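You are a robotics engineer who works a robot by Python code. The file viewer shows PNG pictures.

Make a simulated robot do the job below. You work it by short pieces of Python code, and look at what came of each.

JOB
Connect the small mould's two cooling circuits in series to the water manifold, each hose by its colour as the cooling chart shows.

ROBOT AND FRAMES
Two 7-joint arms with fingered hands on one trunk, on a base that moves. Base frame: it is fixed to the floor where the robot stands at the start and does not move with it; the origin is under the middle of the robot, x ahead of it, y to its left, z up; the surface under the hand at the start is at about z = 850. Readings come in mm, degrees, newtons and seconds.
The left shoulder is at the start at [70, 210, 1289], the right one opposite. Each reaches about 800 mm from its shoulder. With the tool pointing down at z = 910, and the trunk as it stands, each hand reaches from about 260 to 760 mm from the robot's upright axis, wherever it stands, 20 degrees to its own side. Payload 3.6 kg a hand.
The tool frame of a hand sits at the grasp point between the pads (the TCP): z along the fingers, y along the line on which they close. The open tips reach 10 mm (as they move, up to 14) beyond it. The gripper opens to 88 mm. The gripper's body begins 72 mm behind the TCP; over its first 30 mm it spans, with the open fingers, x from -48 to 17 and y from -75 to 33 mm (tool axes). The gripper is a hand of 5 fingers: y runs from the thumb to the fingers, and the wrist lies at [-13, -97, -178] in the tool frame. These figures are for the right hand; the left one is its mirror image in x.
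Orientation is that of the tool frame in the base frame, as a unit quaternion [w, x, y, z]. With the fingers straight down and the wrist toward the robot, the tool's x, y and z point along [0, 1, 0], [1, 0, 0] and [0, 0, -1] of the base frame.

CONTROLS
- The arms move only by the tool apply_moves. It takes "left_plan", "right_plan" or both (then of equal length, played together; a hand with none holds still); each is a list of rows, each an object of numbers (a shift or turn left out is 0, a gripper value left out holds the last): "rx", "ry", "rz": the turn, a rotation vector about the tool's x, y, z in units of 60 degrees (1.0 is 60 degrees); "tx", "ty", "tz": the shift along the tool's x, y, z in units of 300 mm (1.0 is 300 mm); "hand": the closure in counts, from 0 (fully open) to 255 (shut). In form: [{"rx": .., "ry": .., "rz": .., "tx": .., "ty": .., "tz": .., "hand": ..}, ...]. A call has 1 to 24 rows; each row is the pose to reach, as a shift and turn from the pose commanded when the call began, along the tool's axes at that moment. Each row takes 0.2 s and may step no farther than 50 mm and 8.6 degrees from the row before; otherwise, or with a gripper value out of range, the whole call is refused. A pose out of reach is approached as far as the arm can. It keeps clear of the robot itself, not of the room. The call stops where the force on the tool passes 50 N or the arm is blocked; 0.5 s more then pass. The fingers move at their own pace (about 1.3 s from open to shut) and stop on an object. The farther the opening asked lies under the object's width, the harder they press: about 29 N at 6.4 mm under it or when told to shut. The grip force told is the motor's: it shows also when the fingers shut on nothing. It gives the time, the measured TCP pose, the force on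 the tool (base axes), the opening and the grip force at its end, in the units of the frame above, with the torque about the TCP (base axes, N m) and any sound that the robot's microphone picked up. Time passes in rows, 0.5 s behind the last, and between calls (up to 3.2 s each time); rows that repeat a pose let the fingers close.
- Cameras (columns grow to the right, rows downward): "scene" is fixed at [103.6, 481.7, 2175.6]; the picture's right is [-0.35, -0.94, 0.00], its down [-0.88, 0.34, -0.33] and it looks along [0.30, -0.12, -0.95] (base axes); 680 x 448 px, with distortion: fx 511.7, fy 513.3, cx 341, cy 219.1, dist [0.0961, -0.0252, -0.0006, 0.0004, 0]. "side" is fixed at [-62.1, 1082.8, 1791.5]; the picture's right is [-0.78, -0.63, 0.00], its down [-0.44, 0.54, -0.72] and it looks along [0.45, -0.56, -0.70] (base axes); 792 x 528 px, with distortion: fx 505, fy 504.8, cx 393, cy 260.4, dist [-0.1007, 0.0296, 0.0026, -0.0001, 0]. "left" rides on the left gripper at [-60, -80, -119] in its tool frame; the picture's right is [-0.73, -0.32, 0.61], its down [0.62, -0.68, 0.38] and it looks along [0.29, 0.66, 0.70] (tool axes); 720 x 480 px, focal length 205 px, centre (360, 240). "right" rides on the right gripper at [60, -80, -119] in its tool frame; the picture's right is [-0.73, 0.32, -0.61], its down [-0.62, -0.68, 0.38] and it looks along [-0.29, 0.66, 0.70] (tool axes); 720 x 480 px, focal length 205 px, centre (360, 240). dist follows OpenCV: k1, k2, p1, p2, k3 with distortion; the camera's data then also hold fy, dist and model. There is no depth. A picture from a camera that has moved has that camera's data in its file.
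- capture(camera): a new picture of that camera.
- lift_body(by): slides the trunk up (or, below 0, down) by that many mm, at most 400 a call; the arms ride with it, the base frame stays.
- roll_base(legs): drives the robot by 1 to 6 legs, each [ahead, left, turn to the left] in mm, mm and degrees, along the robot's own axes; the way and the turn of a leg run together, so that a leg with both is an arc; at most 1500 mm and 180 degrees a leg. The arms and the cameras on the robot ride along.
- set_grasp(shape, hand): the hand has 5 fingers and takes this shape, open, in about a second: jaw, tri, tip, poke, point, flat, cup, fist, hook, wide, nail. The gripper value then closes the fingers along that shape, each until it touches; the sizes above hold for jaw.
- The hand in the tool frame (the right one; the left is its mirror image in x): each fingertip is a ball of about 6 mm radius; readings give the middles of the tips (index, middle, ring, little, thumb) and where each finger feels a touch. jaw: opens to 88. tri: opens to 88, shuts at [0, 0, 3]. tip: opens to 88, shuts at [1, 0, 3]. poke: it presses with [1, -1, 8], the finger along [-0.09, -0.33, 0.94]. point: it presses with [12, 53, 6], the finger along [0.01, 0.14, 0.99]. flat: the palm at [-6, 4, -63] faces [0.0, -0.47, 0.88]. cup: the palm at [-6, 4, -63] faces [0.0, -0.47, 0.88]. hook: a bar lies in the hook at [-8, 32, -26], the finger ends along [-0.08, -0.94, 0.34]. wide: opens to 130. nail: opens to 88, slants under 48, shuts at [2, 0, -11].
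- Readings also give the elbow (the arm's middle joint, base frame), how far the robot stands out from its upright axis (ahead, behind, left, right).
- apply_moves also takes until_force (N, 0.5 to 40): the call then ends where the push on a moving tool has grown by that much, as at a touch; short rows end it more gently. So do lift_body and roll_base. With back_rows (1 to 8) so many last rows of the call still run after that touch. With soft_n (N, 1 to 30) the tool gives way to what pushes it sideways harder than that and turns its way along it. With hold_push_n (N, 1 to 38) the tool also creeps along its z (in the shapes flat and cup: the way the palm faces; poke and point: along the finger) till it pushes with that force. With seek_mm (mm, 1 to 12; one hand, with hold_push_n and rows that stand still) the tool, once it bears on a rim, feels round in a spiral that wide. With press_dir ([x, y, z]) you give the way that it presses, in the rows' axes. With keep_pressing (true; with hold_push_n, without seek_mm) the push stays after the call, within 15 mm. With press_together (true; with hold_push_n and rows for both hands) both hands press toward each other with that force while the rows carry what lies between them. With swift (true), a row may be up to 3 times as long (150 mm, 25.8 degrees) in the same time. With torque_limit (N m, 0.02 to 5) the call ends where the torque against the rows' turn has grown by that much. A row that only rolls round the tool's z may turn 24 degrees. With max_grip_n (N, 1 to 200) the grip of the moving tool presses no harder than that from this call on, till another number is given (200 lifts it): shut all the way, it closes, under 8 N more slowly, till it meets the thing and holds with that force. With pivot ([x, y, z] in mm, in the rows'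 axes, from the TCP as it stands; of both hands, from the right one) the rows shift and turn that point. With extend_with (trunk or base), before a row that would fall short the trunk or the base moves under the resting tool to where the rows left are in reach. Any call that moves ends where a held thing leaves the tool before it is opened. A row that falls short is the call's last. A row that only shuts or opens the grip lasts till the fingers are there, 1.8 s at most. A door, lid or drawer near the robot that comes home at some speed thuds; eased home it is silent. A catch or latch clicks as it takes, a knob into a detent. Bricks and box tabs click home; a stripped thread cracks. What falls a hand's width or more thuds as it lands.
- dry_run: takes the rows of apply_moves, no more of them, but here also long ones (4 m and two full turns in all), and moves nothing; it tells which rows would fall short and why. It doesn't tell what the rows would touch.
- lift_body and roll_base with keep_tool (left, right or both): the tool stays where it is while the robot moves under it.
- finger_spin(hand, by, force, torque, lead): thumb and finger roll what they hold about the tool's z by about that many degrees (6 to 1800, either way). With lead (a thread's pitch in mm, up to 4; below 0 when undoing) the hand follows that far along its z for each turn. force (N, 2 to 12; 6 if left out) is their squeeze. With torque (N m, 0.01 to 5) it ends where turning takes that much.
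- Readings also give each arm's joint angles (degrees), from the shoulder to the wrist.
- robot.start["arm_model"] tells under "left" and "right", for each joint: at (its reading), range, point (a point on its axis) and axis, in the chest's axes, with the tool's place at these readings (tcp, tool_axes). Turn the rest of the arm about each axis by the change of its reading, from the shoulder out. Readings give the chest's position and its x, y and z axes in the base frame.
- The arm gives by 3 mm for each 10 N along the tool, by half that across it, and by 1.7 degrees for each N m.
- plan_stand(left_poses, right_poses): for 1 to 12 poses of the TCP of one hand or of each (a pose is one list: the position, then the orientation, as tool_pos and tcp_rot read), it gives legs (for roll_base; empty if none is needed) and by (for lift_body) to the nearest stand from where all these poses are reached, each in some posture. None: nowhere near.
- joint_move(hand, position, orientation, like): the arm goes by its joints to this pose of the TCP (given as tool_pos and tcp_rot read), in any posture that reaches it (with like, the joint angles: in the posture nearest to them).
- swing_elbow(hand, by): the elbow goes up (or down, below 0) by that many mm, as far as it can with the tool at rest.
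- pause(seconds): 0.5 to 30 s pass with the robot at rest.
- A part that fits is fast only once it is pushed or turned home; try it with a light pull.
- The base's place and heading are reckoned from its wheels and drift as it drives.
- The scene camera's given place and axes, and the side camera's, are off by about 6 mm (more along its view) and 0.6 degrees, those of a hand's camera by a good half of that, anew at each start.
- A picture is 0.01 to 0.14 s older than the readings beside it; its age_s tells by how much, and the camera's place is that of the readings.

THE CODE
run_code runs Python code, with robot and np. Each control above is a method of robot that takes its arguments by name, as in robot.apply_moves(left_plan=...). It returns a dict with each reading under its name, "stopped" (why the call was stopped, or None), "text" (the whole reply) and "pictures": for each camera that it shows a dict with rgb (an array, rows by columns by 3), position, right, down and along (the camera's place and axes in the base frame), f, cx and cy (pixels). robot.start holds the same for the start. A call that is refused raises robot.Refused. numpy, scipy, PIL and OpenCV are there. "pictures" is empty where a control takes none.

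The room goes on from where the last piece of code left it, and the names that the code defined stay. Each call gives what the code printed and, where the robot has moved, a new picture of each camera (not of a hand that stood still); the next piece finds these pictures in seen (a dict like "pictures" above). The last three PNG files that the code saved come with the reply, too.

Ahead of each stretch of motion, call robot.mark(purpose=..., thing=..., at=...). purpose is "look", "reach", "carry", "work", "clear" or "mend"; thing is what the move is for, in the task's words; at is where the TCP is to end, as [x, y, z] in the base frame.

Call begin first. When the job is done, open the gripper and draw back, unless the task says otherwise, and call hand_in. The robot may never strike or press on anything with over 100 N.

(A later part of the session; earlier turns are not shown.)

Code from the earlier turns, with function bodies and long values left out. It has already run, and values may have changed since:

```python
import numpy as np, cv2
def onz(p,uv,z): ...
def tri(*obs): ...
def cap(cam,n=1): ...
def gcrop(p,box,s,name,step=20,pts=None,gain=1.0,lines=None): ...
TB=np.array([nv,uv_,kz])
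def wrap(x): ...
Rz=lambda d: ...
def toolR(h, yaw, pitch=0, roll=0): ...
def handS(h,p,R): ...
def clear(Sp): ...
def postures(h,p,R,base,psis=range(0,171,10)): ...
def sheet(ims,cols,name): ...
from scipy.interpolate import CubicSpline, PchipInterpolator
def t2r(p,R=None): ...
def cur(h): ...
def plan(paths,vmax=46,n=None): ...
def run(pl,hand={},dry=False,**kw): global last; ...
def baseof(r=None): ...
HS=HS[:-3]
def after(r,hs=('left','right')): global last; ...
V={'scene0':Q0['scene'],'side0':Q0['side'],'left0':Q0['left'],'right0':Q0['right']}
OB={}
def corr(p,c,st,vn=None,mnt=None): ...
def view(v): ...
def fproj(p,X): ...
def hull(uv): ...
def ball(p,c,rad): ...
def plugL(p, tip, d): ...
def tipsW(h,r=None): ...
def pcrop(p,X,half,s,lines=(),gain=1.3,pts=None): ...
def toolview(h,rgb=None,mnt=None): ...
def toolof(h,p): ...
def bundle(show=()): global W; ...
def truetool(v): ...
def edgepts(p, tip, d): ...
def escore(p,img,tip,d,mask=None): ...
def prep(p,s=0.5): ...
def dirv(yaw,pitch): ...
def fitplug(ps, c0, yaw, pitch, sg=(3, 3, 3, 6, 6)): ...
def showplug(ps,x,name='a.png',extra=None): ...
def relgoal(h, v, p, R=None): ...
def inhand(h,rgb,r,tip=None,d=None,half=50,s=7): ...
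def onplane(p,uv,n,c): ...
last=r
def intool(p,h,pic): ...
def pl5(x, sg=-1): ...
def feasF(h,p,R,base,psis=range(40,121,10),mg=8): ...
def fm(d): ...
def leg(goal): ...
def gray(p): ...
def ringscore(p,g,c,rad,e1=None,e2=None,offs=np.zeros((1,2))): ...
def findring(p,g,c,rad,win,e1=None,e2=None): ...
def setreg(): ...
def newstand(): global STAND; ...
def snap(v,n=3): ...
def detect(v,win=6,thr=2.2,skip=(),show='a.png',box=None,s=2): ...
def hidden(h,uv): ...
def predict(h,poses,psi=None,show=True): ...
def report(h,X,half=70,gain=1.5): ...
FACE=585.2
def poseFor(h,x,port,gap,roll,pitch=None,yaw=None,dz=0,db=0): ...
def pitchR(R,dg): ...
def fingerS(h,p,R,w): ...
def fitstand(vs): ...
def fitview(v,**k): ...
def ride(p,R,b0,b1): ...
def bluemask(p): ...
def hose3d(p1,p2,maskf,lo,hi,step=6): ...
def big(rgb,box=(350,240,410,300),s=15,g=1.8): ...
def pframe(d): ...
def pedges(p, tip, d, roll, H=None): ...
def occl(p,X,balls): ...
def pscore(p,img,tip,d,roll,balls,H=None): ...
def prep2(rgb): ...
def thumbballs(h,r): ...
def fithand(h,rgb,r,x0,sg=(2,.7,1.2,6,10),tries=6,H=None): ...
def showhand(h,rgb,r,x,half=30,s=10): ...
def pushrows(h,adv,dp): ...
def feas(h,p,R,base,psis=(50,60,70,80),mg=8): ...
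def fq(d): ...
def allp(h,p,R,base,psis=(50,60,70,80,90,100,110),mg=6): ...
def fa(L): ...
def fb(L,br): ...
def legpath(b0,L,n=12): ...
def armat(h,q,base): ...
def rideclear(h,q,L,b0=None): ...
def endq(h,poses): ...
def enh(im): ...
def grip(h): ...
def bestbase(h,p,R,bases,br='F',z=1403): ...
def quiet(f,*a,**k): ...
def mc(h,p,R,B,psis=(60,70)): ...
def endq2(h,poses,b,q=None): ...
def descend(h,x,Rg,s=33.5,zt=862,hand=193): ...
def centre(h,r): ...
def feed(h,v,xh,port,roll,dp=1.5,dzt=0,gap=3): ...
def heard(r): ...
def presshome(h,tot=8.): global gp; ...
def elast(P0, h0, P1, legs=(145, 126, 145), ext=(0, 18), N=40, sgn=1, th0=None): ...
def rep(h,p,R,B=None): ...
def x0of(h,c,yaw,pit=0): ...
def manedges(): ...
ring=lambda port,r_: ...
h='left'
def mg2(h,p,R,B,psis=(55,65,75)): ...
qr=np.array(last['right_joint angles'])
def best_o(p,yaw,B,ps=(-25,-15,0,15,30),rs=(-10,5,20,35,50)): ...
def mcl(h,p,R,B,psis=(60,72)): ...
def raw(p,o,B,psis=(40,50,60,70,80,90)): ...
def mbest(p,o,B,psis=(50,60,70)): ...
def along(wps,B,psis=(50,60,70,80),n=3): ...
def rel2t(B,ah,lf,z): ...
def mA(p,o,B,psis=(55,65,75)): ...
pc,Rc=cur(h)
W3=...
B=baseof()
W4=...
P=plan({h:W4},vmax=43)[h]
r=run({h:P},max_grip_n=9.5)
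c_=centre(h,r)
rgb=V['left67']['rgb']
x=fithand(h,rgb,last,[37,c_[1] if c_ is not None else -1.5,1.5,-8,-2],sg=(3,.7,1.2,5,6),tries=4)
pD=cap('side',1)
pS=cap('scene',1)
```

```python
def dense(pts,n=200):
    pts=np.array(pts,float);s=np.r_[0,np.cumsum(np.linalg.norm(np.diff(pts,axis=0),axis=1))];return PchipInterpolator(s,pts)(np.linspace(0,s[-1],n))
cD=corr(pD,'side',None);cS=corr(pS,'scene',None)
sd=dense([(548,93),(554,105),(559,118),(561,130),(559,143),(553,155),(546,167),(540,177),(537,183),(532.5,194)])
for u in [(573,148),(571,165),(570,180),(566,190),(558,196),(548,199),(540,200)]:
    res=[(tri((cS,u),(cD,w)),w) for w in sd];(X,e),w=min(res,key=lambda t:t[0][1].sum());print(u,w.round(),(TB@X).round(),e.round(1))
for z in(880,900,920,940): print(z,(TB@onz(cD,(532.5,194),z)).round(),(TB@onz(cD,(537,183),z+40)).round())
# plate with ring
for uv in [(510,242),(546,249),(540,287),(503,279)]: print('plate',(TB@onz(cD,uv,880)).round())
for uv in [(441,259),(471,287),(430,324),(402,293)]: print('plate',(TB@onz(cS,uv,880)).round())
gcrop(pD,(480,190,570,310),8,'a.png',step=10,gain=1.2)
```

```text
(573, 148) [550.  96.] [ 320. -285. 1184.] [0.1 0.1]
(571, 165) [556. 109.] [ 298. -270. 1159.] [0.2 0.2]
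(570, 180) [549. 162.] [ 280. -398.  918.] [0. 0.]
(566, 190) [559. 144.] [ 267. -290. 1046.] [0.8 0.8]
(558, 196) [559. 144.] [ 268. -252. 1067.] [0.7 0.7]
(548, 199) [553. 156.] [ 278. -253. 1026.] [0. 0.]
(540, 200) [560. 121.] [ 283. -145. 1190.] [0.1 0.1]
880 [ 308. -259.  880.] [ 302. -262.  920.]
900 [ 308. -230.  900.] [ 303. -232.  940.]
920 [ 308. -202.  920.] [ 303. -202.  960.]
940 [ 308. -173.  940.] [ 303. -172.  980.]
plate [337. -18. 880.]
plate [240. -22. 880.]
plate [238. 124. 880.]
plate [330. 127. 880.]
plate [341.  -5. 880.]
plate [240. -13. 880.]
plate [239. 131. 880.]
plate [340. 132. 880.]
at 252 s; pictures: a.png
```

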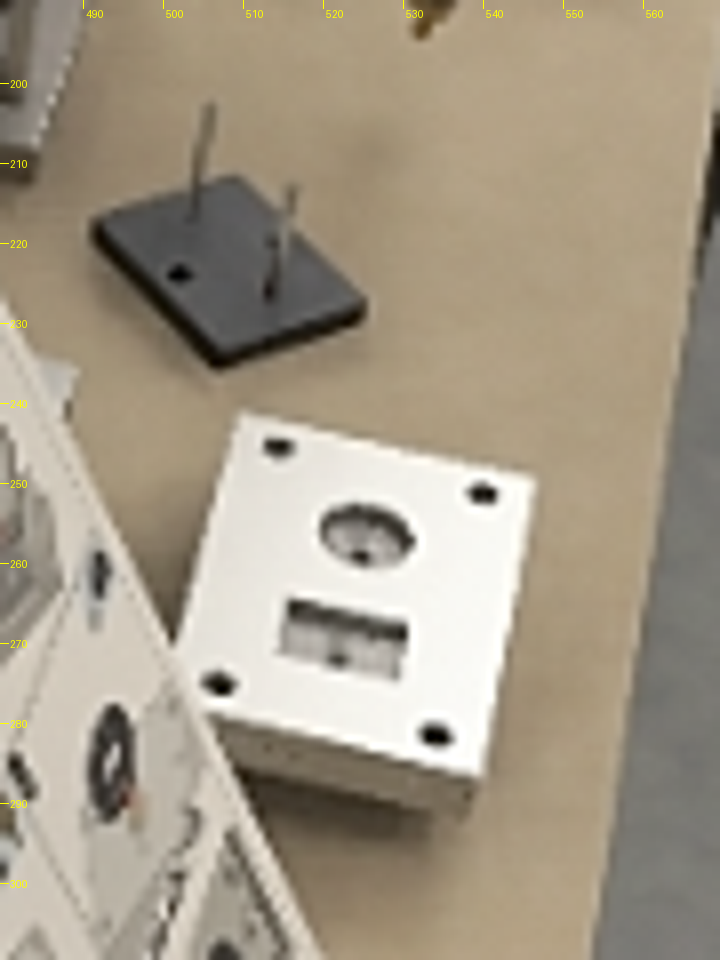

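```python
print('shadow',TB@onz(cD,(525,208),850))
v66=view('left66');v67=view('left67');v61=view('left61')
for uv in[(295,92),(335,68),(180,193),(170,82)]: print('l66',(TB@onz(v66,uv,0)).round())
for uv in[(343,398),(386,421),(290,375)]: print('l67',(TB@onz(v67,uv,0)).round())
B=baseof();rel=Rz(-B[2])@np.array([310-B[0],-232-B[1],0]);print(rel)
def plugpath(Ls,z=900):
    b=baseof();out=[]
    for L in Ls:
        for bb in legpath(b,L,14): out.append(np.array([bb[0],bb[1],z])+Rz(bb[2])@rel)
        b=bb
    out=np.array(out);S_=np.r_[np.c_[out,np.zeros(len(out))],np.c_[out+[0,0,100]-[20,0,0],np.zeros(len(out))]]
    print('sign',round(clear(S_)['sign']),[tuple(p[:2].round().astype(int).tolist()) for p in out[::2]],out[-1].round())
def legs2(goals):
    b=baseof();Ls=[]
    for g_ in goals:
        d=Rz(-b[2])@np.array([g_[0]-b[0],g_[1]-b[1],0]);t=wrap(g_[2]-b[2]);v_=Rz(-t/2)@d/np.sinc(np.radians(t)/2/np.pi);Ls.append([float(v_[0]),float(v_[1]),float(t)]);b=tuple(g_)+(b[3],)
    return Ls
for G in [[(-340,420,5),(10,448,5)],[(-400,400,5),(10,448,5)],[(-300,170,-38),(-210,448,5),(10,448,5)],[(-330,250,-25),(-150,448,5),(10,448,5)]]:
    print(G);plugpath(legs2(G))
```

```text
shadow [ 320.3 -222.   850. ]
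l66 [-1030.  -963.     0.]
l66 [-1026.  -612.     0.]
l66 [ -719. -2508.     0.]
l66 [-1958. -2473.     0.]
l67 [-1038.  -588.     0.]
l67 [-1042.  -952.     0.]
l67 [-1077.  -142.     0.]
[404.3 240.5   0. ]
[(-340, 420, 5), (10, 448, 5)]
sign 22 [(310, -232), (316, -80), (304, 71), (275, 220), (228, 365), (165, 503), (87, 633), (42, 695), (96, 699), (150, 703), (203, 708), (257, 712), (311, 716), (365, 721)] [392. 723. 900.]
[(-400, 400, 5), (10, 448, 5)]
sign 48 [(310, -232), (306, -80), (284, 70), (245, 217), (189, 358), (117, 492), (31, 617), (-18, 675), (45, 682), (108, 690), (171, 697), (234, 704), (297, 712), (360, 719)] [392. 723. 900.]
[(-300, 170, -38), (-210, 448, 5), (10, 448, 5)]
sign 70 [(310, -232), (288, -179), (266, -127), (244, -74), (222, -21), (200, 32), (178, 84), (167, 111), (198, 202), (218, 296), (227, 392), (225, 488), (212, 584), (188, 677), (172, 723), (206, 723), (240, 723), (273, 723), (307, 723), (341, 723), (375, 723)] [392. 723. 900.]
[(-330, 250, -25), (-150, 448, 5), (10, 448, 5)]
sign 75 [(310, -232), (292, -148), (270, -65), (246, 17), (219, 98), (189, 179), (156, 258), (138, 297), (167, 359), (191, 422), (209, 487), (222, 554), (230, 621), (233, 689), (232, 723), (256, 723), (281, 723), (306, 723), (330, 723), (355, 723), (380, 723)] [392. 723. 900.]
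at 252 s; pictures: none, as the robot has not moved
```

```python
G=[(-315,150,-38),(-200,446,6),(15,446,6)];Ls=legs2(G);print(Ls);plugpath(Ls)
b=baseof();ql=np.array(last['left_joint angles'])
for L in Ls:
    rideclear('left',ql,L,b);rideclear('right',qr,L,b);b=legpath(b,L)[-1]
pe=armat('left',ql,b)[0]
robot.mark(purpose='carry',thing='black hose',at=list(t2r(pe,np.eye(3))[0]))
r=after(robot.roll_base(legs=Ls));newstand();print(baseof());print(centre(h,r))
```

```text
[[-322.51990182295253, 153.78191854084412, 0.29876318814348224], [29.680400999262513, 324.1381235261369, 44.0], [213.82220750417875, -22.473619602545497, 0.0]]
sign 71 [(310, -232), (286, -182), (261, -133), (237, -83), (213, -33), (188, 16), (164, 66), (152, 91), (187, 184), (212, 282), (225, 381), (226, 482), (215, 582), (193, 680), (177, 727), (210, 727), (243, 727), (276, 727), (309, 727), (342, 727), (375, 727)] [392. 727. 900.]
left {'sign': 253, 'mould': 541, 'man': 474, 'wall': 327} end [ 185.    29.8 1207.4] a range [-315. -156.]
right {'sign': 800, 'mould': 1123, 'man': 984, 'wall': 649} end [ -97.3 -403.8 1334. ] a range [-315. -156.]
left {'sign': 164, 'mould': 352, 'man': 387, 'wall': 395} end [ 243.2  706.8 1207.4] a range [-315. -200.]
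right {'sign': 226, 'mould': 468, 'man': 447, 'wall': 352} end [ 341.3  198.9 1334. ] a range [-315. -200.]
left {'sign': 129, 'mould': 232, 'man': 426, 'wall': 231} end [ 458.2  706.8 1207.4] a range [-200.   15.]
right {'sign': 211, 'mould': 402, 'man': 377, 'wall': 137} end [ 556.3  198.9 1334. ] a range [-200.   15.]
t 259.1 stopped None trunk [-136.8, 426.0, 1406.7] base [-138.3, 422.1, 26.9]
left T [ 449.1  724.3 1204.9] F [ 0.6  0.5 -0.8] w 11.6 g 10.0 q [110.7, 62.8, -116.5, 118.3, -87.5, 69.1, -23.6] sw 78 clr {'sign': 142, 'mould': 235, 'man': 440, 'wall': 240}
right T [ 558.3  216.7 1330.5] F [-1.2  0.1 -0.2] w 87.6 g 0.0 q [123.1, 71.7, -109.8, 111.0, 86.7, -64.3, 28.7] sw 89 clr {'sign': 245, 'mould': 389, 'man': 373, 'wall': 135}
   left_touch : [[-7.4, 7.8, 2.5], [5.9, 8.3, 3.4], None, None, [-0.3, -6.4, 3.4]]
   stops so far : 1
(np.float64(9.204180545724185), np.float64(452.4791475815303), np.float64(7.182379519864761), np.float64(1406.7))
mid of tips [0.1 0.1 2.2] mid of touches [-0.5  0.8  3.2]
[-0.2  0.4  2.7]
at 259 s; pictures: scene, right, left, side
```

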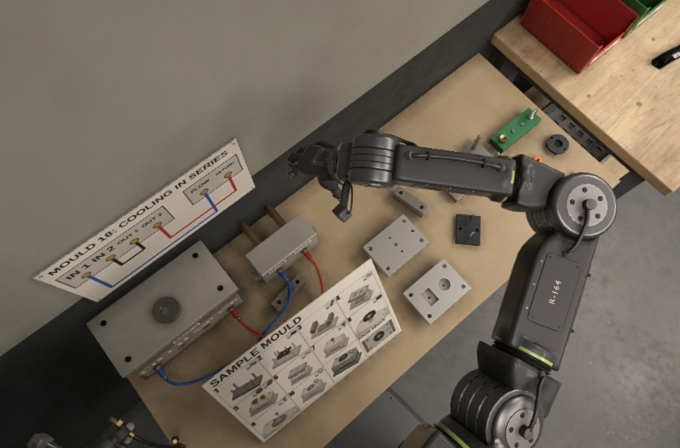

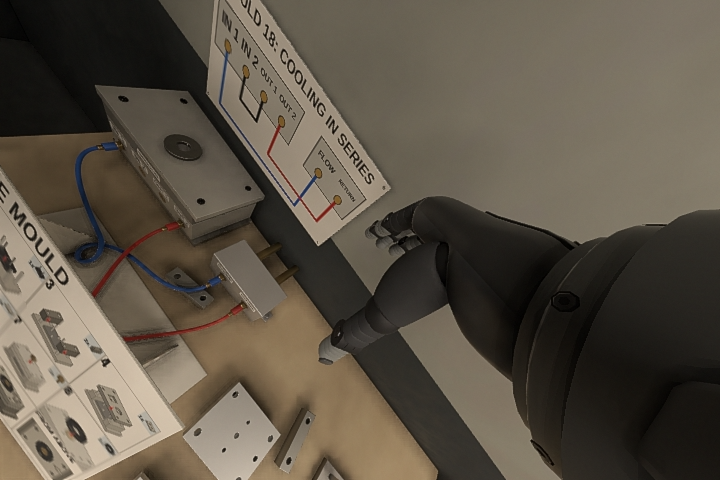

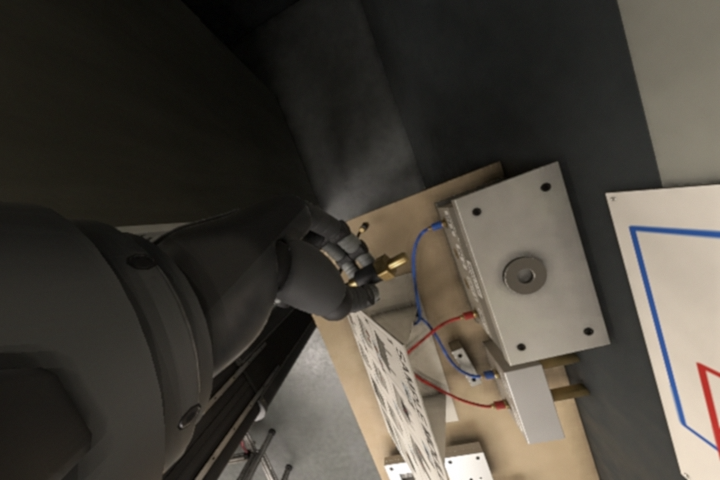

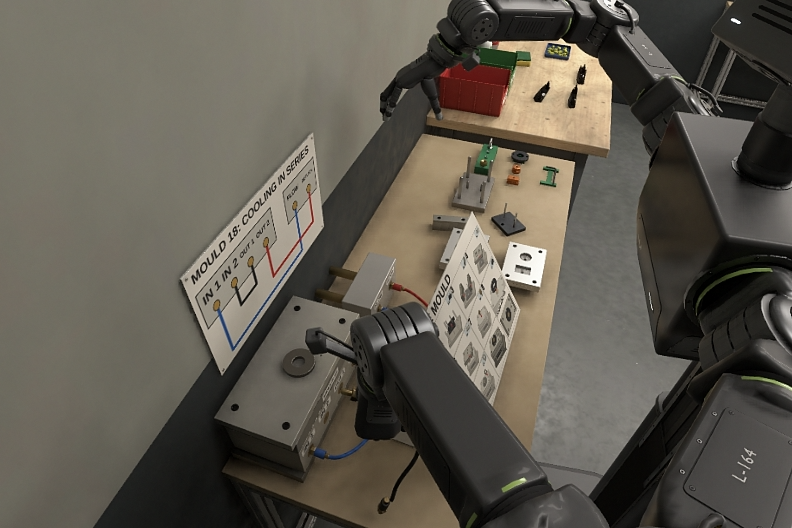

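```python
v=snap('left68');detect('left68',win=10,show='a.png');vr=snap('right14');detect('right14',win=10,show=None)
pD=cap('side',1);pS=cap('scene',1)
sheet([gcrop(pD,(340,420,460,528),5,None,step=20,gain=1.5),gcrop(pS,(100,370,220,448),5,None,step=20,gain=1.5),gcrop(V['left68'],(330,200,430,280),6,None,step=20,gain=1.5)],3,'c.png')
```

```text
hg [ 1. -0.] 8.9; hh [1.5 0.5] 8.9; c3 [-2.9  3. ] 5.7; c4 [1.3 0.8] 8.8; hole_bl [-2.  -0.4] 6.7; hole_fl [-1.7  0.1] 6.9; hole_br [ 0.1 -0.6] 7.4; hole_fr [ 0.1 -0.4] 8.0; 
ha [ 1.4 -3.8] 9.1; hb [ 1.9 -4.3] 10.8; hd [ 1.6 -3.7] 9.8; he [ 1.9 -3.9] 8.7; hf [ 2.3 -4.3] 10.1; hg [ 1.6 -3. ] 9.1; hh [ 1.3 -3. ] 8.5; b21 [ 0.9 -3.7] 8.7; b22 [ 1.3 -4.4] 9.6; hole_bl [-2.2 -1.8] 7.0; hole_fl [-2.5 -1.7] 7.3; hole_br [-1.  -1.8] 7.6; hole_fr [-0.8 -1.7] 8.1;
at 265 s; pictures: a.png, c.png
```

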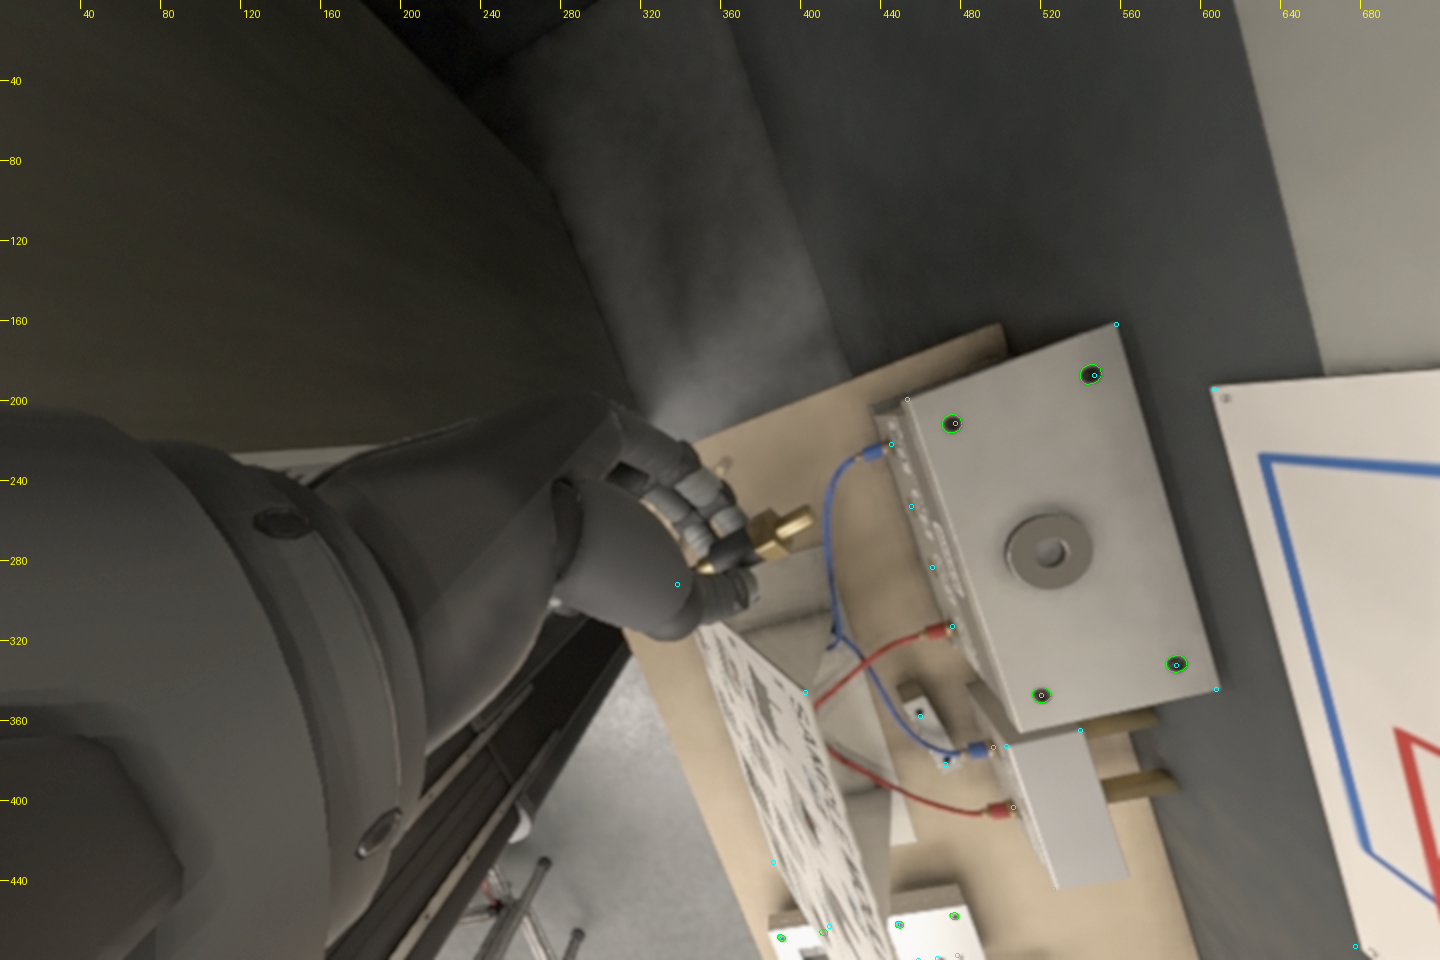

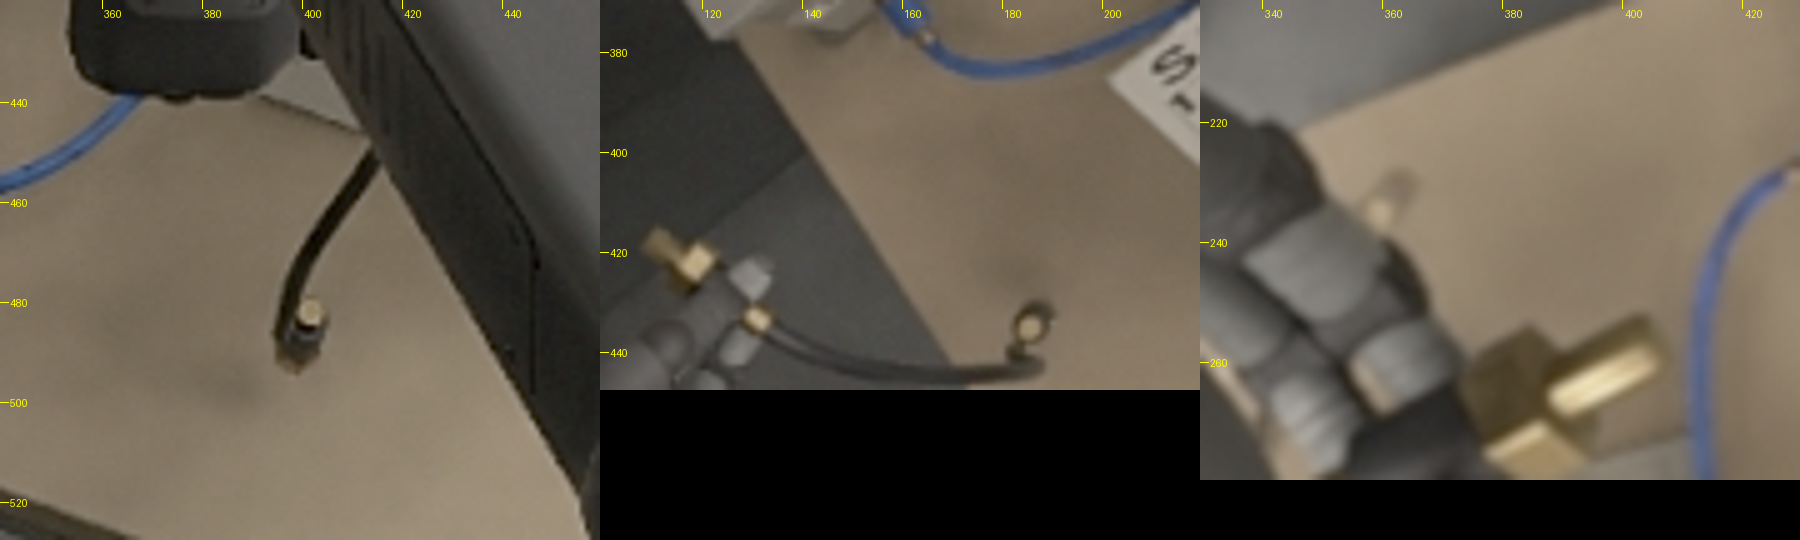

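```python
OB['c3'].pop('left68',None);fitstand(['left68','right14'])
ims=[];PP=[]
for k in range(4):
    a_=robot.capture(camera='side');b_=robot.capture(camera='scene');PP.append((a_['pictures']['side'],b_['pictures']['scene']));print(a_.get('time'),b_.get('time'))
    ims+=[gcrop(PP[-1][0],(350,440,440,528),5,None,step=20,gain=1.5),gcrop(PP[-1][1],(130,380,220,448),5,None,step=20,gain=1.5)]
sheet(ims,4,'c.png')
```

```text
stand 8 [-12.55, 7.3, -0.96] cost 4.4 [('left68', array([ 451.7,  723.7, 1204.7])), ('right14', array([ 556.7,  216.7, 1330. ]))]
None None
None None
None None
None None
at 269 s; pictures: c.png
```

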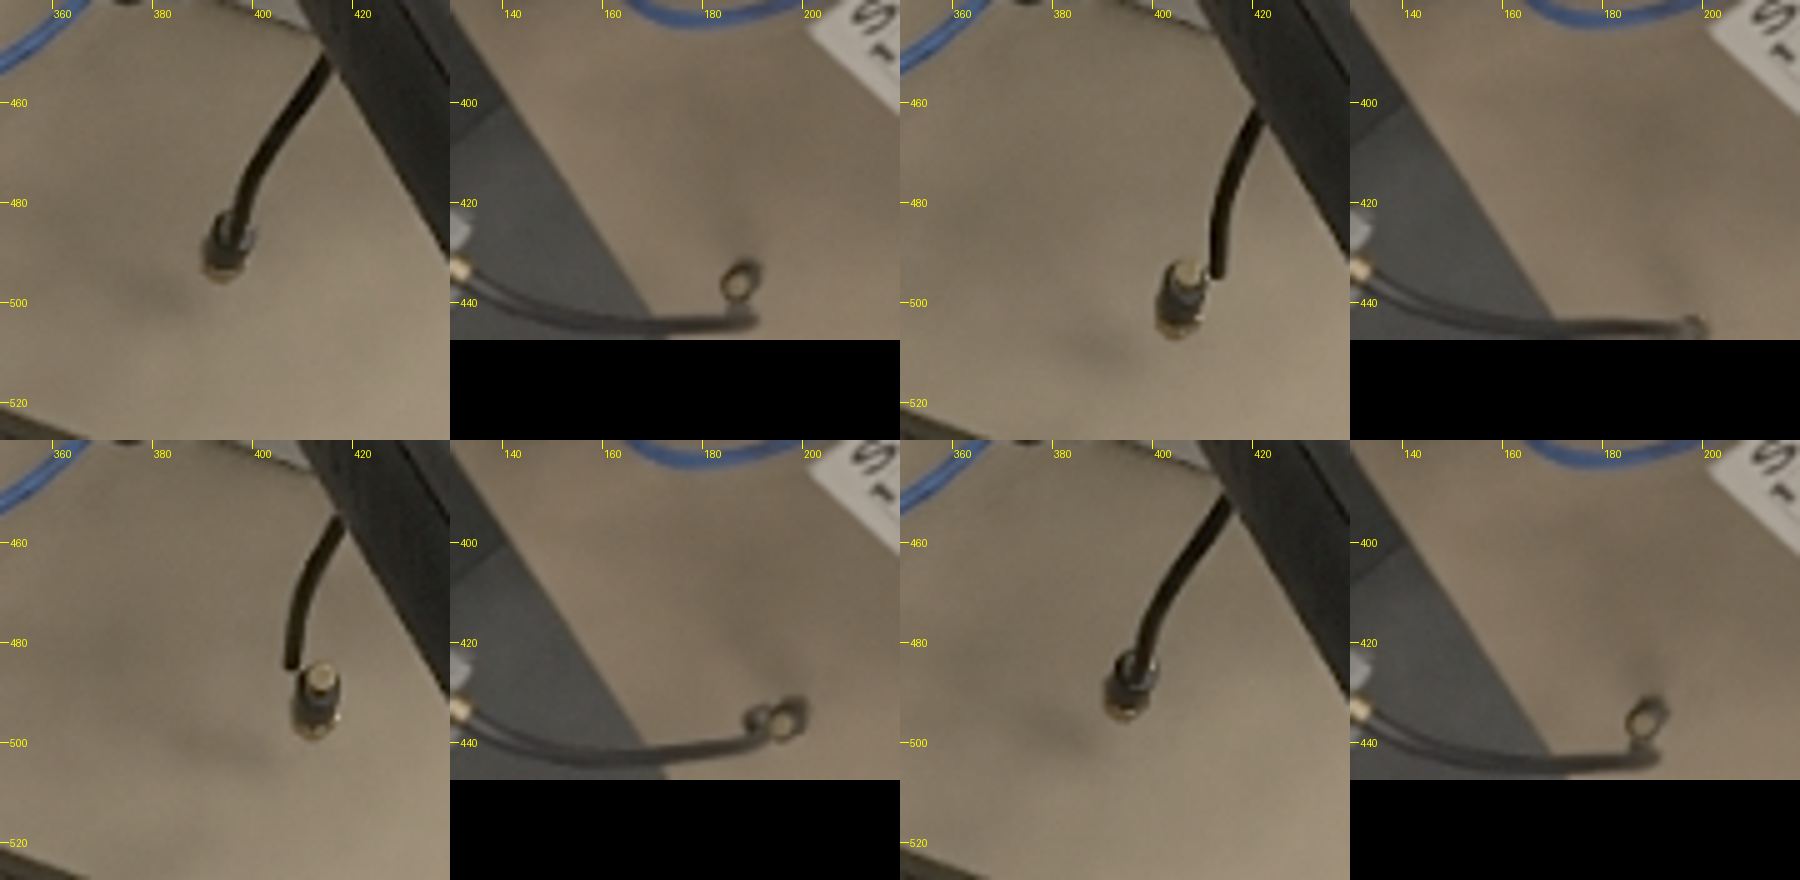

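```python
X,e=tri((cD,(403,493)),(cS,(192,437)));print('sleeve',TB@X,e)
for uv in[(392,503)]: print('shadow',TB@onz(cD,uv,850))
# blue hose course from side (earlier) and right camera
v68=view('left68');vr=view('right14')
sdb=dense([(327,456),(335,457),(345,454),(355,447.5),(365,439),(375,428),(385,416),(395,400),(402,388)])
for u in[(163,377.5),(170,382),(178,383.5),(190,382),(200,378.5),(212,374),(222,369)]:
    res=[(tri((cS,u),(cD,w)),w) for w in sdb];(X,e),w=min(res,key=lambda t:t[0][1].sum());print(u,w.round(),(TB@X).round(),e.round(1))
gcrop(V['right14'],(40,120,260,340),5,'a.png',step=20,gain=1.6)
x=fithand(h,V['left68']['rgb'],last,[37,.4,1,-11,-1],sg=(3,.7,1.2,5,6),tries=4)
for ro in(21,28):
    p_,R_=poseFor(h,x,'OUT1',-13,ro);print(p_,clear(handS(h,p_,R_)))
    for B in[baseof(),(70,450,0,1406),(110,452,-10,1406),(150,455,-20,1406)]:
        print('   ',np.round(B),' | '.join('%d m%d c%d'%(y[0],y[2],y[3]) for y in postures(h,p_,R_,B,(55,65,75)) if y[1][5]>0 and y[1][2]<0))
```

```text
sleeve [400.9 718.1 905.6] [2.6 2.6]
shadow [417.1 721.7 850. ]
(163, 377.5) [327. 456.] [551. 699. 903.] [1.2 1.2]
(170, 382) [336. 457.] [535. 694. 898.] [0.2 0.2]
(178, 383.5) [346. 453.] [520. 681. 899.] [0.1 0.1]
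(190, 382) [359. 444.] [504. 658. 901.] [0. 0.]
(200, 378.5) [367. 437.] [497. 637. 895.] [0.1 0.1]
(212, 374) [377. 426.] [486. 610. 898.] [0. 0.]
(222, 369) [384. 418.] [481. 587. 891.] [0. 0.]
   [37.4, 0.1, 0.1, -12.3, -1.4] 12 468.7 tip [-36.6  -7.9  -0.8]
   [37.0, 0.4, 0.8, -11.0, -1.5] 13 463.3 tip [-36.3  -6.7  -0.1]
   [36.9, 0.5, 1.2, -11.8, -0.8] 23 429.6 tip [-36.1  -7.    0.7]
yaw 13.2 pitch -6.2 plug dir [1.0, -0.0, 0.0]
[560.8 557.4 900.5] {'sign': np.float64(83.36454782658191), 'mould': np.float64(-5.30374839443175), 'man': np.float64(147.51032966558773), 'wall': np.float64(83.678202744607)}
    [   9.  456.    7. 1407.] 
    [  70  450    0 1406] 55 m13 c59 | 65 m15 c53 | 75 m10 c46
    [ 110  452  -10 1406] 55 m12 c82 | 65 m17 c77 | 75 m11 c69
    [ 150  455  -20 1406] 55 m10 c90 | 65 m18 c88 | 75 m11 c85
yaw 14.0 pitch -8.1 plug dir [1.0, -0.0, 0.0]
[560.8 557.4 900.5] {'sign': np.float64(82.1155376289862), 'mould': np.float64(-5.303748440559389), 'man': np.float64(156.0291820720952), 'wall': np.float64(83.67820268538856)}
    [   9.  456.    7. 1407.] 
    [  70  450    0 1406] 55 m14 c60 | 65 m21 c55 | 75 m16 c48
    [ 110  452  -10 1406] 55 m12 c80 | 65 m23 c75 | 75 m17 c70
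    [ 150  455  -20 1406] 55 m11 c91 | 65 m24 c89 | 75 m17 c83
at 269 s; pictures: a.png
```

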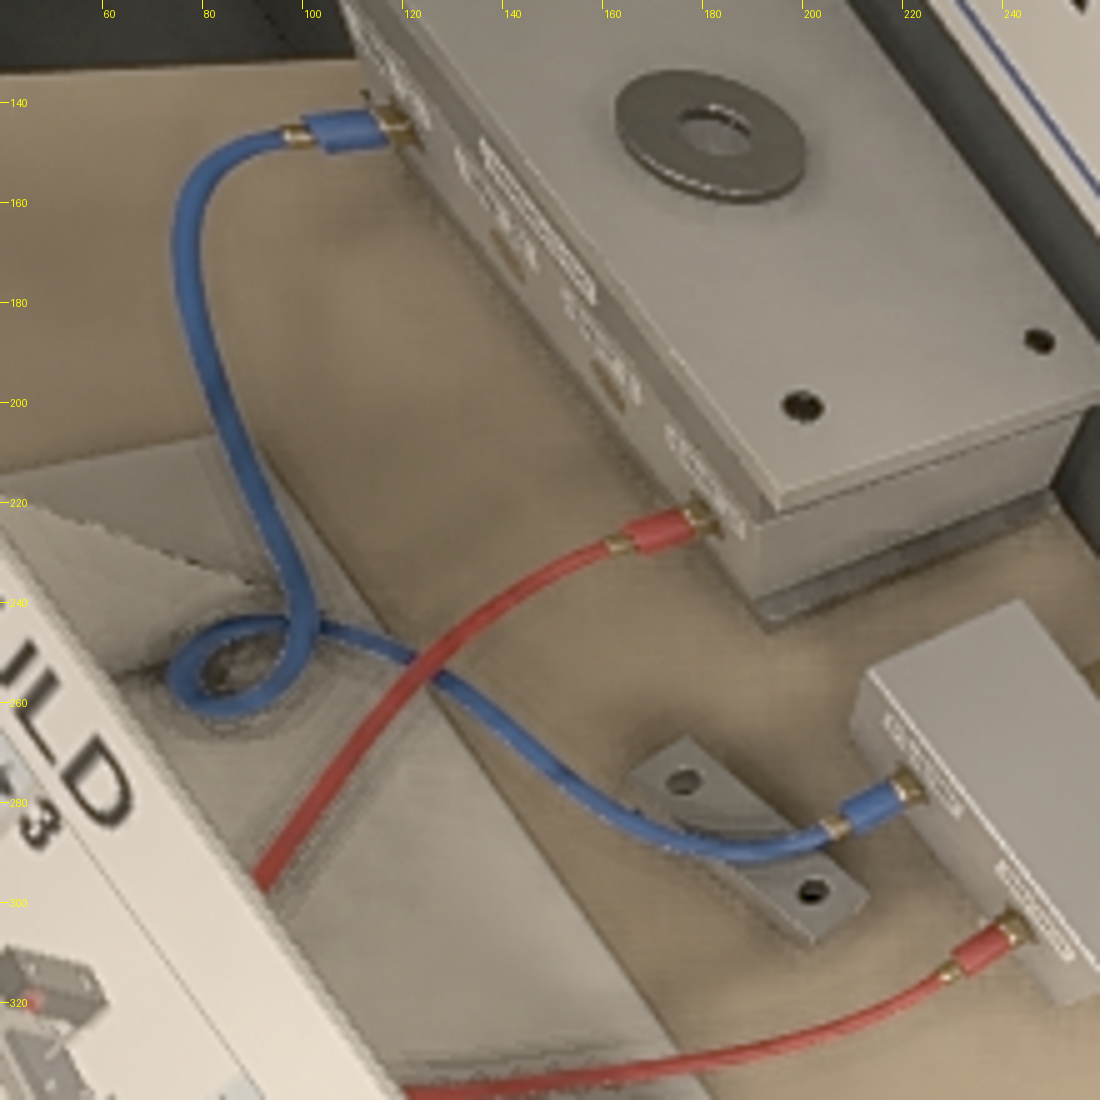

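```python
print(cur(h)[0],truetool('left68')[0])
off=cur(h)[0]-truetool('left68')[0];print(off)
W5=[(np.array([455,742,1175.])+off,toolR(h,19,7,45)),(np.array([463,727,1120.])+off,toolR(h,25,5,45)),(np.array([492,697,1050.])+off,toolR(h,20,2,41)),(np.array([520,668,990.])+off,toolR(h,12,0,34))]
P=plan({h:W5},vmax=24)[h];print(len(P));predict(h,P)
print(HS.round().tolist())
tip,d=pl5(x)
for o in[(13,-6,21),(10.5,-2.5,21),(9,-1,21),(10.5,-3,28),(3,4,21),(5,2,21),(5,2,28)]:
    R_=toolR(h,*o);dd=R_@d
    print(o,'plug yaw/pitch',np.degrees([np.arctan2(dd[1],dd[0]),np.arcsin(dd[2])]).round(1),[round(clear(handS(h,np.array([FACE+k,557.5,900.4])-R_@tip,R_))['mould']) for k in(4,14)],
      [(y[0],round(y[2]),round(y[3])) for y in postures(h,np.array([560,557.5,900.4]),R_,(110,452,-10,1406),(60,75)) if y[1][5]>0 and y[1][2]<0])
```

```text
[ 451.3  723.8 1204.9] [ 451.7  723.7 1204.7]
[-0.4  0.2  0.2]
13
0 [ 451.9  730.  1198.6] 78 [ 109.1   63.4 -116.1  117.   -88.    68.8  -24.4] 12 arm 311 {'sign': 143, 'mould': 228, 'man': 440, 'wall': 237}
1 [ 453.5  740.1 1184.2] 78 [ 106.5   64.3 -115.8  115.9  -89.6   67.7  -24. ] 13 arm 304 {'sign': 145, 'mould': 215, 'man': 440, 'wall': 237}
2 [ 456.1  740.8 1162.7] 78 [ 101.5   63.8 -114.   114.8  -92.3   66.3  -21.5] 15 arm 288 {'sign': 137, 'mould': 197, 'man': 429, 'wall': 235}
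3 [ 458.8  734.8 1141.6] 78 [  96.6   62.3 -112.   113.7  -95.    65.   -18.4] 16 arm 268 {'sign': 126, 'mould': 179, 'man': 413, 'wall': 232}
4 [ 462.4  727.4 1121. ] 78 [  92.2   60.3 -110.4  112.2  -97.4   63.8  -15.3] 17 arm 248 {'sign': 117, 'mould': 162, 'man': 397, 'wall': 229}
5 [ 468.3  720.1 1101. ] 78 [  88.4   57.2 -109.   109.   -98.6   63.6  -16.7] 17 arm 228 {'sign': 110, 'mould': 144, 'man': 381, 'wall': 219}
6 [ 476.4  711.9 1082.1] 78 [  85.3   53.7 -108.   105.1  -99.2   63.5  -18.6] 18 arm 207 {'sign': 102, 'mould': 126, 'man': 364, 'wall': 207}
7 [ 485.3  703.4 1063.7] 78 [  82.6   50.  -107.3  100.7  -99.5   63.4  -20.8] 18 arm 187 {'sign': 97, 'mould': 108, 'man': 348, 'wall': 194}
8 [ 493.8  694.9 1045.2] 78 [  80.3   46.1 -106.9   96.   -99.7   63.5  -23.2] 17 arm 167 {'sign': 94, 'mould': 92, 'man': 332, 'wall': 182}
9 [ 502.2  686.2 1026.6] 78 [  78.3   41.7 -106.8   91.  -100.3   64.3  -26.1] 17 arm 145 {'sign': 85, 'mould': 78, 'man': 317, 'wall': 169}
10 [ 510.8  677.3 1008.3] 74 [  79.5   36.3 -111.6   85.4  -98.    62.3  -28.8] 19 arm 125 {'sign': 75, 'mould': 66, 'man': 302, 'wall': 157}
11 [516.6 671.2 996.2] 74 [  78.1   33.1 -111.5   81.3  -98.1   62.9  -31.2] 18 arm 112 {'sign': 69, 'mould': 60, 'man': 293, 'wall': 149}
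12 [519.6 668.2 990.2] 74 [  77.4   31.5 -111.5   79.2  -98.    63.2  -32.4] 18 arm 105 {'sign': 66, 'mould': 57, 'man': 288, 'wall': 145}
[[0.0, 0.0, 0.0, 9.0], [5.0, 24.0, -22.0, 9.0], [-9.0, 24.0, -22.0, 9.0], [-23.0, 26.0, -22.0, 9.0], [-38.0, 28.0, -30.0, 9.0], [7.0, 22.0, -55.0, 11.0], [-15.0, 22.0, -55.0, 11.0], [-37.0, 20.0, -58.0, 11.0], [0.0, -25.0, -25.0, 10.0], [2.0, -42.0, -55.0, 13.0], [0.0, -52.0, -80.0, 17.0], [-2.0, -5.0, -80.0, 19.0], [-29.0, -5.0, -80.0, 19.0], [-2.0, -28.0, -100.0, 20.0], [-28.0, -28.0, -100.0, 20.0], [-12.0, -48.0, -113.0, 34.0], [-12.0, -64.0, -134.0, 38.0], [60.0, -80.0, -119.0, 18.0], [35.0, -72.0, -126.0, 14.0], [-13.0, -97.0, -178.0, 48.0]]
(13, -6, 21) plug yaw/pitch [-0.1  0.2] [4, -6] [(60, 17, 79), (75, 11, 68)]
(10.5, -2.5, 21) plug yaw/pitch [-1.4  3.4] [10, 0] [(60, 16, 71), (75, 11, 62)]
(9, -1, 21) plug yaw/pitch [-2.4  4.8] [12, 2] [(60, 16, 67), (75, 12, 59)]
(10.5, -3, 28) plug yaw/pitch [-1.1  4.4] [11, 1] [(60, 17, 67), (75, 18, 58)]
(3, 4, 21) plug yaw/pitch [-6.7  9.4] [17, 11] [(60, 15, 53), (75, 12, 45)]
(5, 2, 21) plug yaw/pitch [-5.3  7.5] [16, 7] [(60, 15, 59), (75, 12, 50)]
(5, 2, 28) plug yaw/pitch [-4.4  8.7] [18, 8] [(60, 16, 55), (75, 18, 47)]
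at 269 s; pictures: none, as the robot has not moved
```

```python
robot.mark(purpose='carry',thing='black hose',at=list(t2r(*P[-1])[0]))
r=run({h:P})
c_=centre(h,r)
v=snap('left69');rgb=V['left69']['rgb'];detect('left69',win=10,show=None);fitview('left69')
x=fithand(h,rgb,last,[37,c_[1],1,-11,-1],sg=(3,.7,1.2,5,6),tries=4)
pD=cap('side',2);pS=cap('scene',2);vr=snap('right15')
sheet([gcrop(pD,(300,400,460,528),4,None,step=20,gain=1.5),gcrop(pS,(100,330,260,448),4,None,step=20,gain=1.5),gcrop(V['right15'],(0,100,160,260),4,None,step=20,gain=1.5)],3,'c.png')
```

```text
left rows 13 off [ 2.5 -2.5  2.6] 0.12
t 272.7 stopped None trunk [-136.0, 426.5, 1406.5] base [-138.4, 422.1, 26.9]
left T [522.  665.7 992.8] F [ 1.2 -0.8 -0.9] w 12.5 g 6.9 q [83.5, 29.6, -120.8, 80.5, -92.3, 57.9, -30.9] sw 66 clr {'sign': 67, 'mould': 54, 'man': 286, 'wall': 142}
   left_touch : [[-6.1, 8.3, 1.9], [5.5, 7.1, 1.6], None, None, [0.6, -7.3, 3.4]]
   left joints allow a turn about the tool's z of : [70.0, -50.0]
   stops so far : 1
mid of tips [ 0.6 -0.4  2.4] mid of touches [0.2 0.2 2.6]
hole_bl [ 5.3 -0. ] 4.1; hole_fl [ 2.4 -0.1] 5.9; 
left69 shift [-1.   0.8 -0.1] res 0.36 tool [520.6 667.6 993.6]
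   [37.9, 0.1, 0.3, -10.1, -3.2] 12 505.2 tip [-37.2  -6.5  -1.9]
   [37.8, 0.2, 0.4, -10.1, -3.3] 12 505.0 tip [-37.2  -6.5  -1.8]
   [37.6, -0.0, 0.5, -9.3, -2.4] 23 477.7 tip [-37.1  -6.1  -1.1]
at 273 s; pictures: scene, left, side, c.png
```

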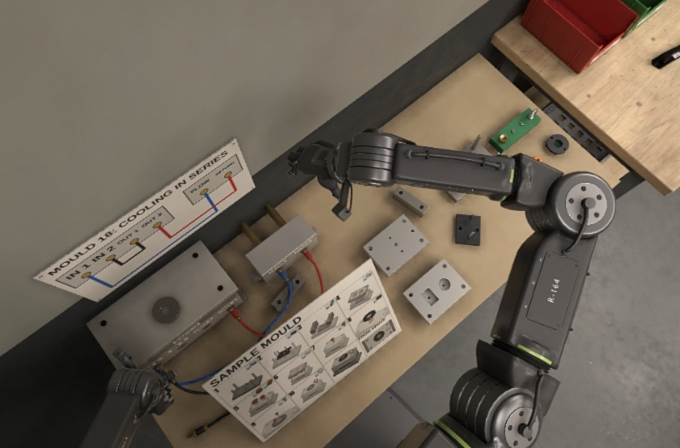

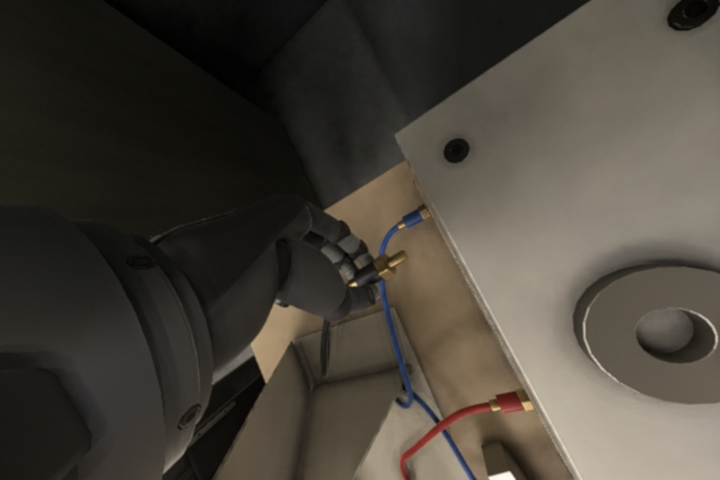

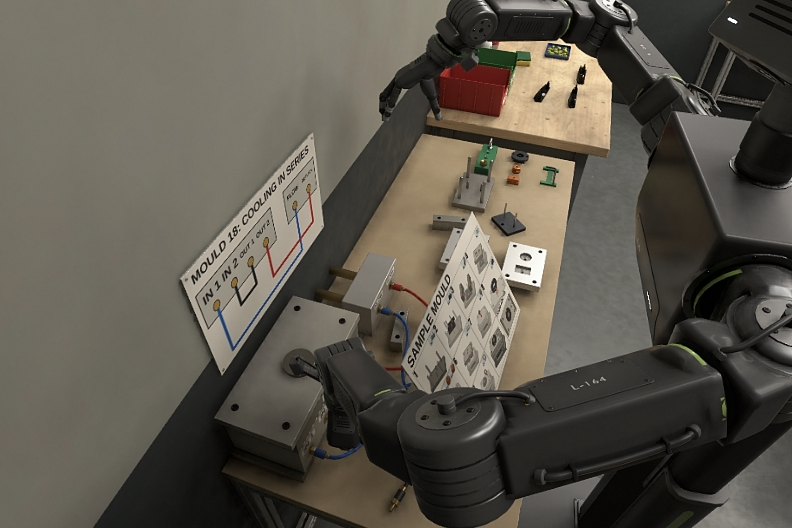

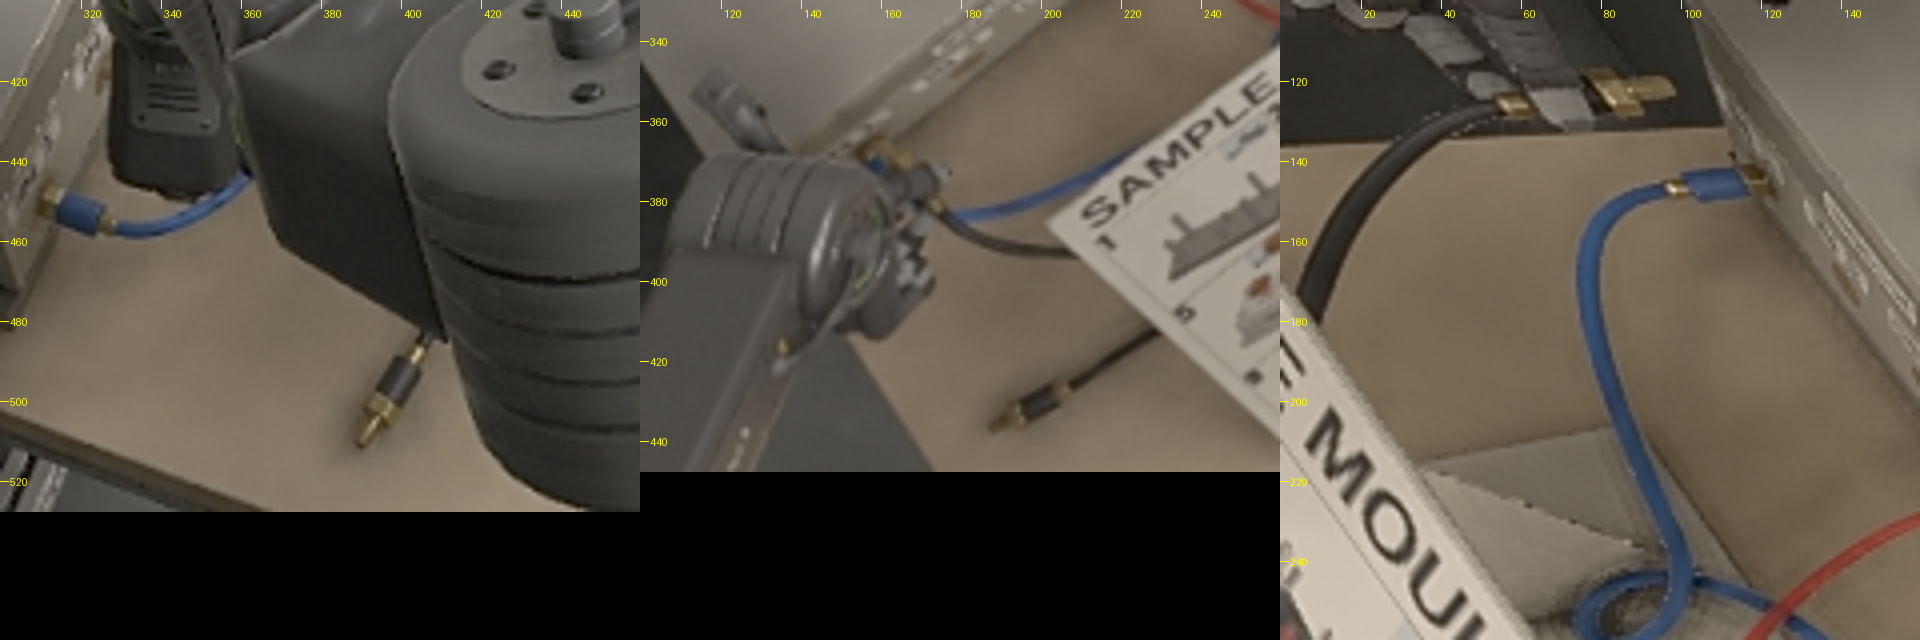

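```python
cD=corr(pD,'side',None);cS=corr(pS,'scene',None)
xB=fitplug([cD,cS],[405,705,859],88,0,sg=(8,8,.7,8,1))
L=leg((108,452,-10));print(L);rideclear('right',qr,L)
pc,Rc=cur(h)
for b in legpath(baseof(),L,4): print(np.round(b),[(y[0],round(y[2]),round(y[3])) for y in postures(h,pc,Rc,b,(55,65,75)) if y[1][5]>0 and y[1][2]<0])
robot.mark(purpose='carry',thing='black hose plug to OUT 1',at=list(t2r(pc,Rc)[0]))
r=after(robot.roll_base(legs=[L],keep_tool='left'));newstand();print(baseof());c_=centre(h,r)
v=snap('left70');rgb=V['left70']['rgb'];detect('left70',win=12,show=None);vr=snap('right16');detect('right16',win=10,show=None)
x=fithand(h,rgb,last,[37.5,c_[1],1,-10,-3],sg=(3,.7,1.2,5,6),tries=4)
```

```text
plug [409.  707.6 859.   73.6   0.4] 75.5
[98.66417101911867, -1.4171132401741635, -16.64849638686067]
right {'sign': 245, 'mould': 392, 'man': 376, 'wall': 135} end [ 560.2   65.2 1333. ] a range [ 10. 108.]
[  10.  456.    7. 1406.] [(55, 15, 108), (65, 24, 107), (75, 17, 105)]
[  43.  458.    1. 1406.] [(55, 12, 112), (65, 23, 111), (75, 17, 109)]
[  75.  457.   -4. 1406.] [(55, 8, 116), (65, 21, 114), (75, 17, 112)]
[ 108.  452.  -10. 1406.] [(55, 3, 118), (65, 20, 116), (75, 16, 114)]
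t 276.1 stopped None trunk [-45.5, 455.6, 1405.5] base [-48.6, 457.3, 11.3]
left T [516.4 670.1 993.6] F [ 0.9 -0.4 -0.4] w 12.2 g 6.7 q [89.7, 64.6, -134.1, 118.0, -115.4, 55.0, -5.8] sw 62 clr {'sign': 67, 'mould': 60, 'man': 291, 'wall': 148}
right T [ 563.4   69.1 1330.3] F [-0.2 -0.3  0.7] w 87.6 g 0.0 q [123.3, 71.6, -109.7, 110.8, 86.9, -64.4, 28.6] sw 89 clr {'sign': 272, 'mould': 487, 'man': 398, 'wall': 139}
   left_touch : [[-7.5, 7.7, 2.7], [5.6, 8.2, 3.2], None, None, [-0.3, -7.3, 2.6]]
   stops so far : 1
(np.float64(104.32464925956047), np.float64(452.7430295506652), np.float64(-9.479038867414964), np.float64(1405.5))
mid of tips [ 0.3 -0.3  2.2] mid of touches [-0.6  0.3  2.8]
hole_fl [6.9 0.3] 5.8; 
ha [ 0.9 -0.4] 7.3; hb [ 0.9 -0.6] 9.9; hc [ 1.1 -0.8] 8.2; hd [ 1.  -0.7] 8.7; he [ 1.2 -1. ] 9.2; hf [ 1.3 -0.9] 9.9; hg [ 1.3 -0.1] 7.7; hh [ 1.3 -0.6] 9.9; b21 [ 0.5 -0. ] 8.1; b22 [ 0.4 -0.3] 8.2; c3 [0.1 0.6] 10.4; hole_br [2.5 1. ] 7.1; hole_fr [3.5 0.8] 7.5; 
   [37.9, 0.3, 0.6, -9.9, -1.9] 13 480.1 tip [-37.3  -6.3  -0.6]
   [38.1, 0.1, 0.4, -10.2, -2.5] 14 479.8 tip [-37.5  -6.7  -1.3]
   [37.8, 0.4, 0.9, -9.8, -1.9] 13 479.1 tip [-37.2  -6.   -0.3]
at 276 s; pictures: scene, right, left, side
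```

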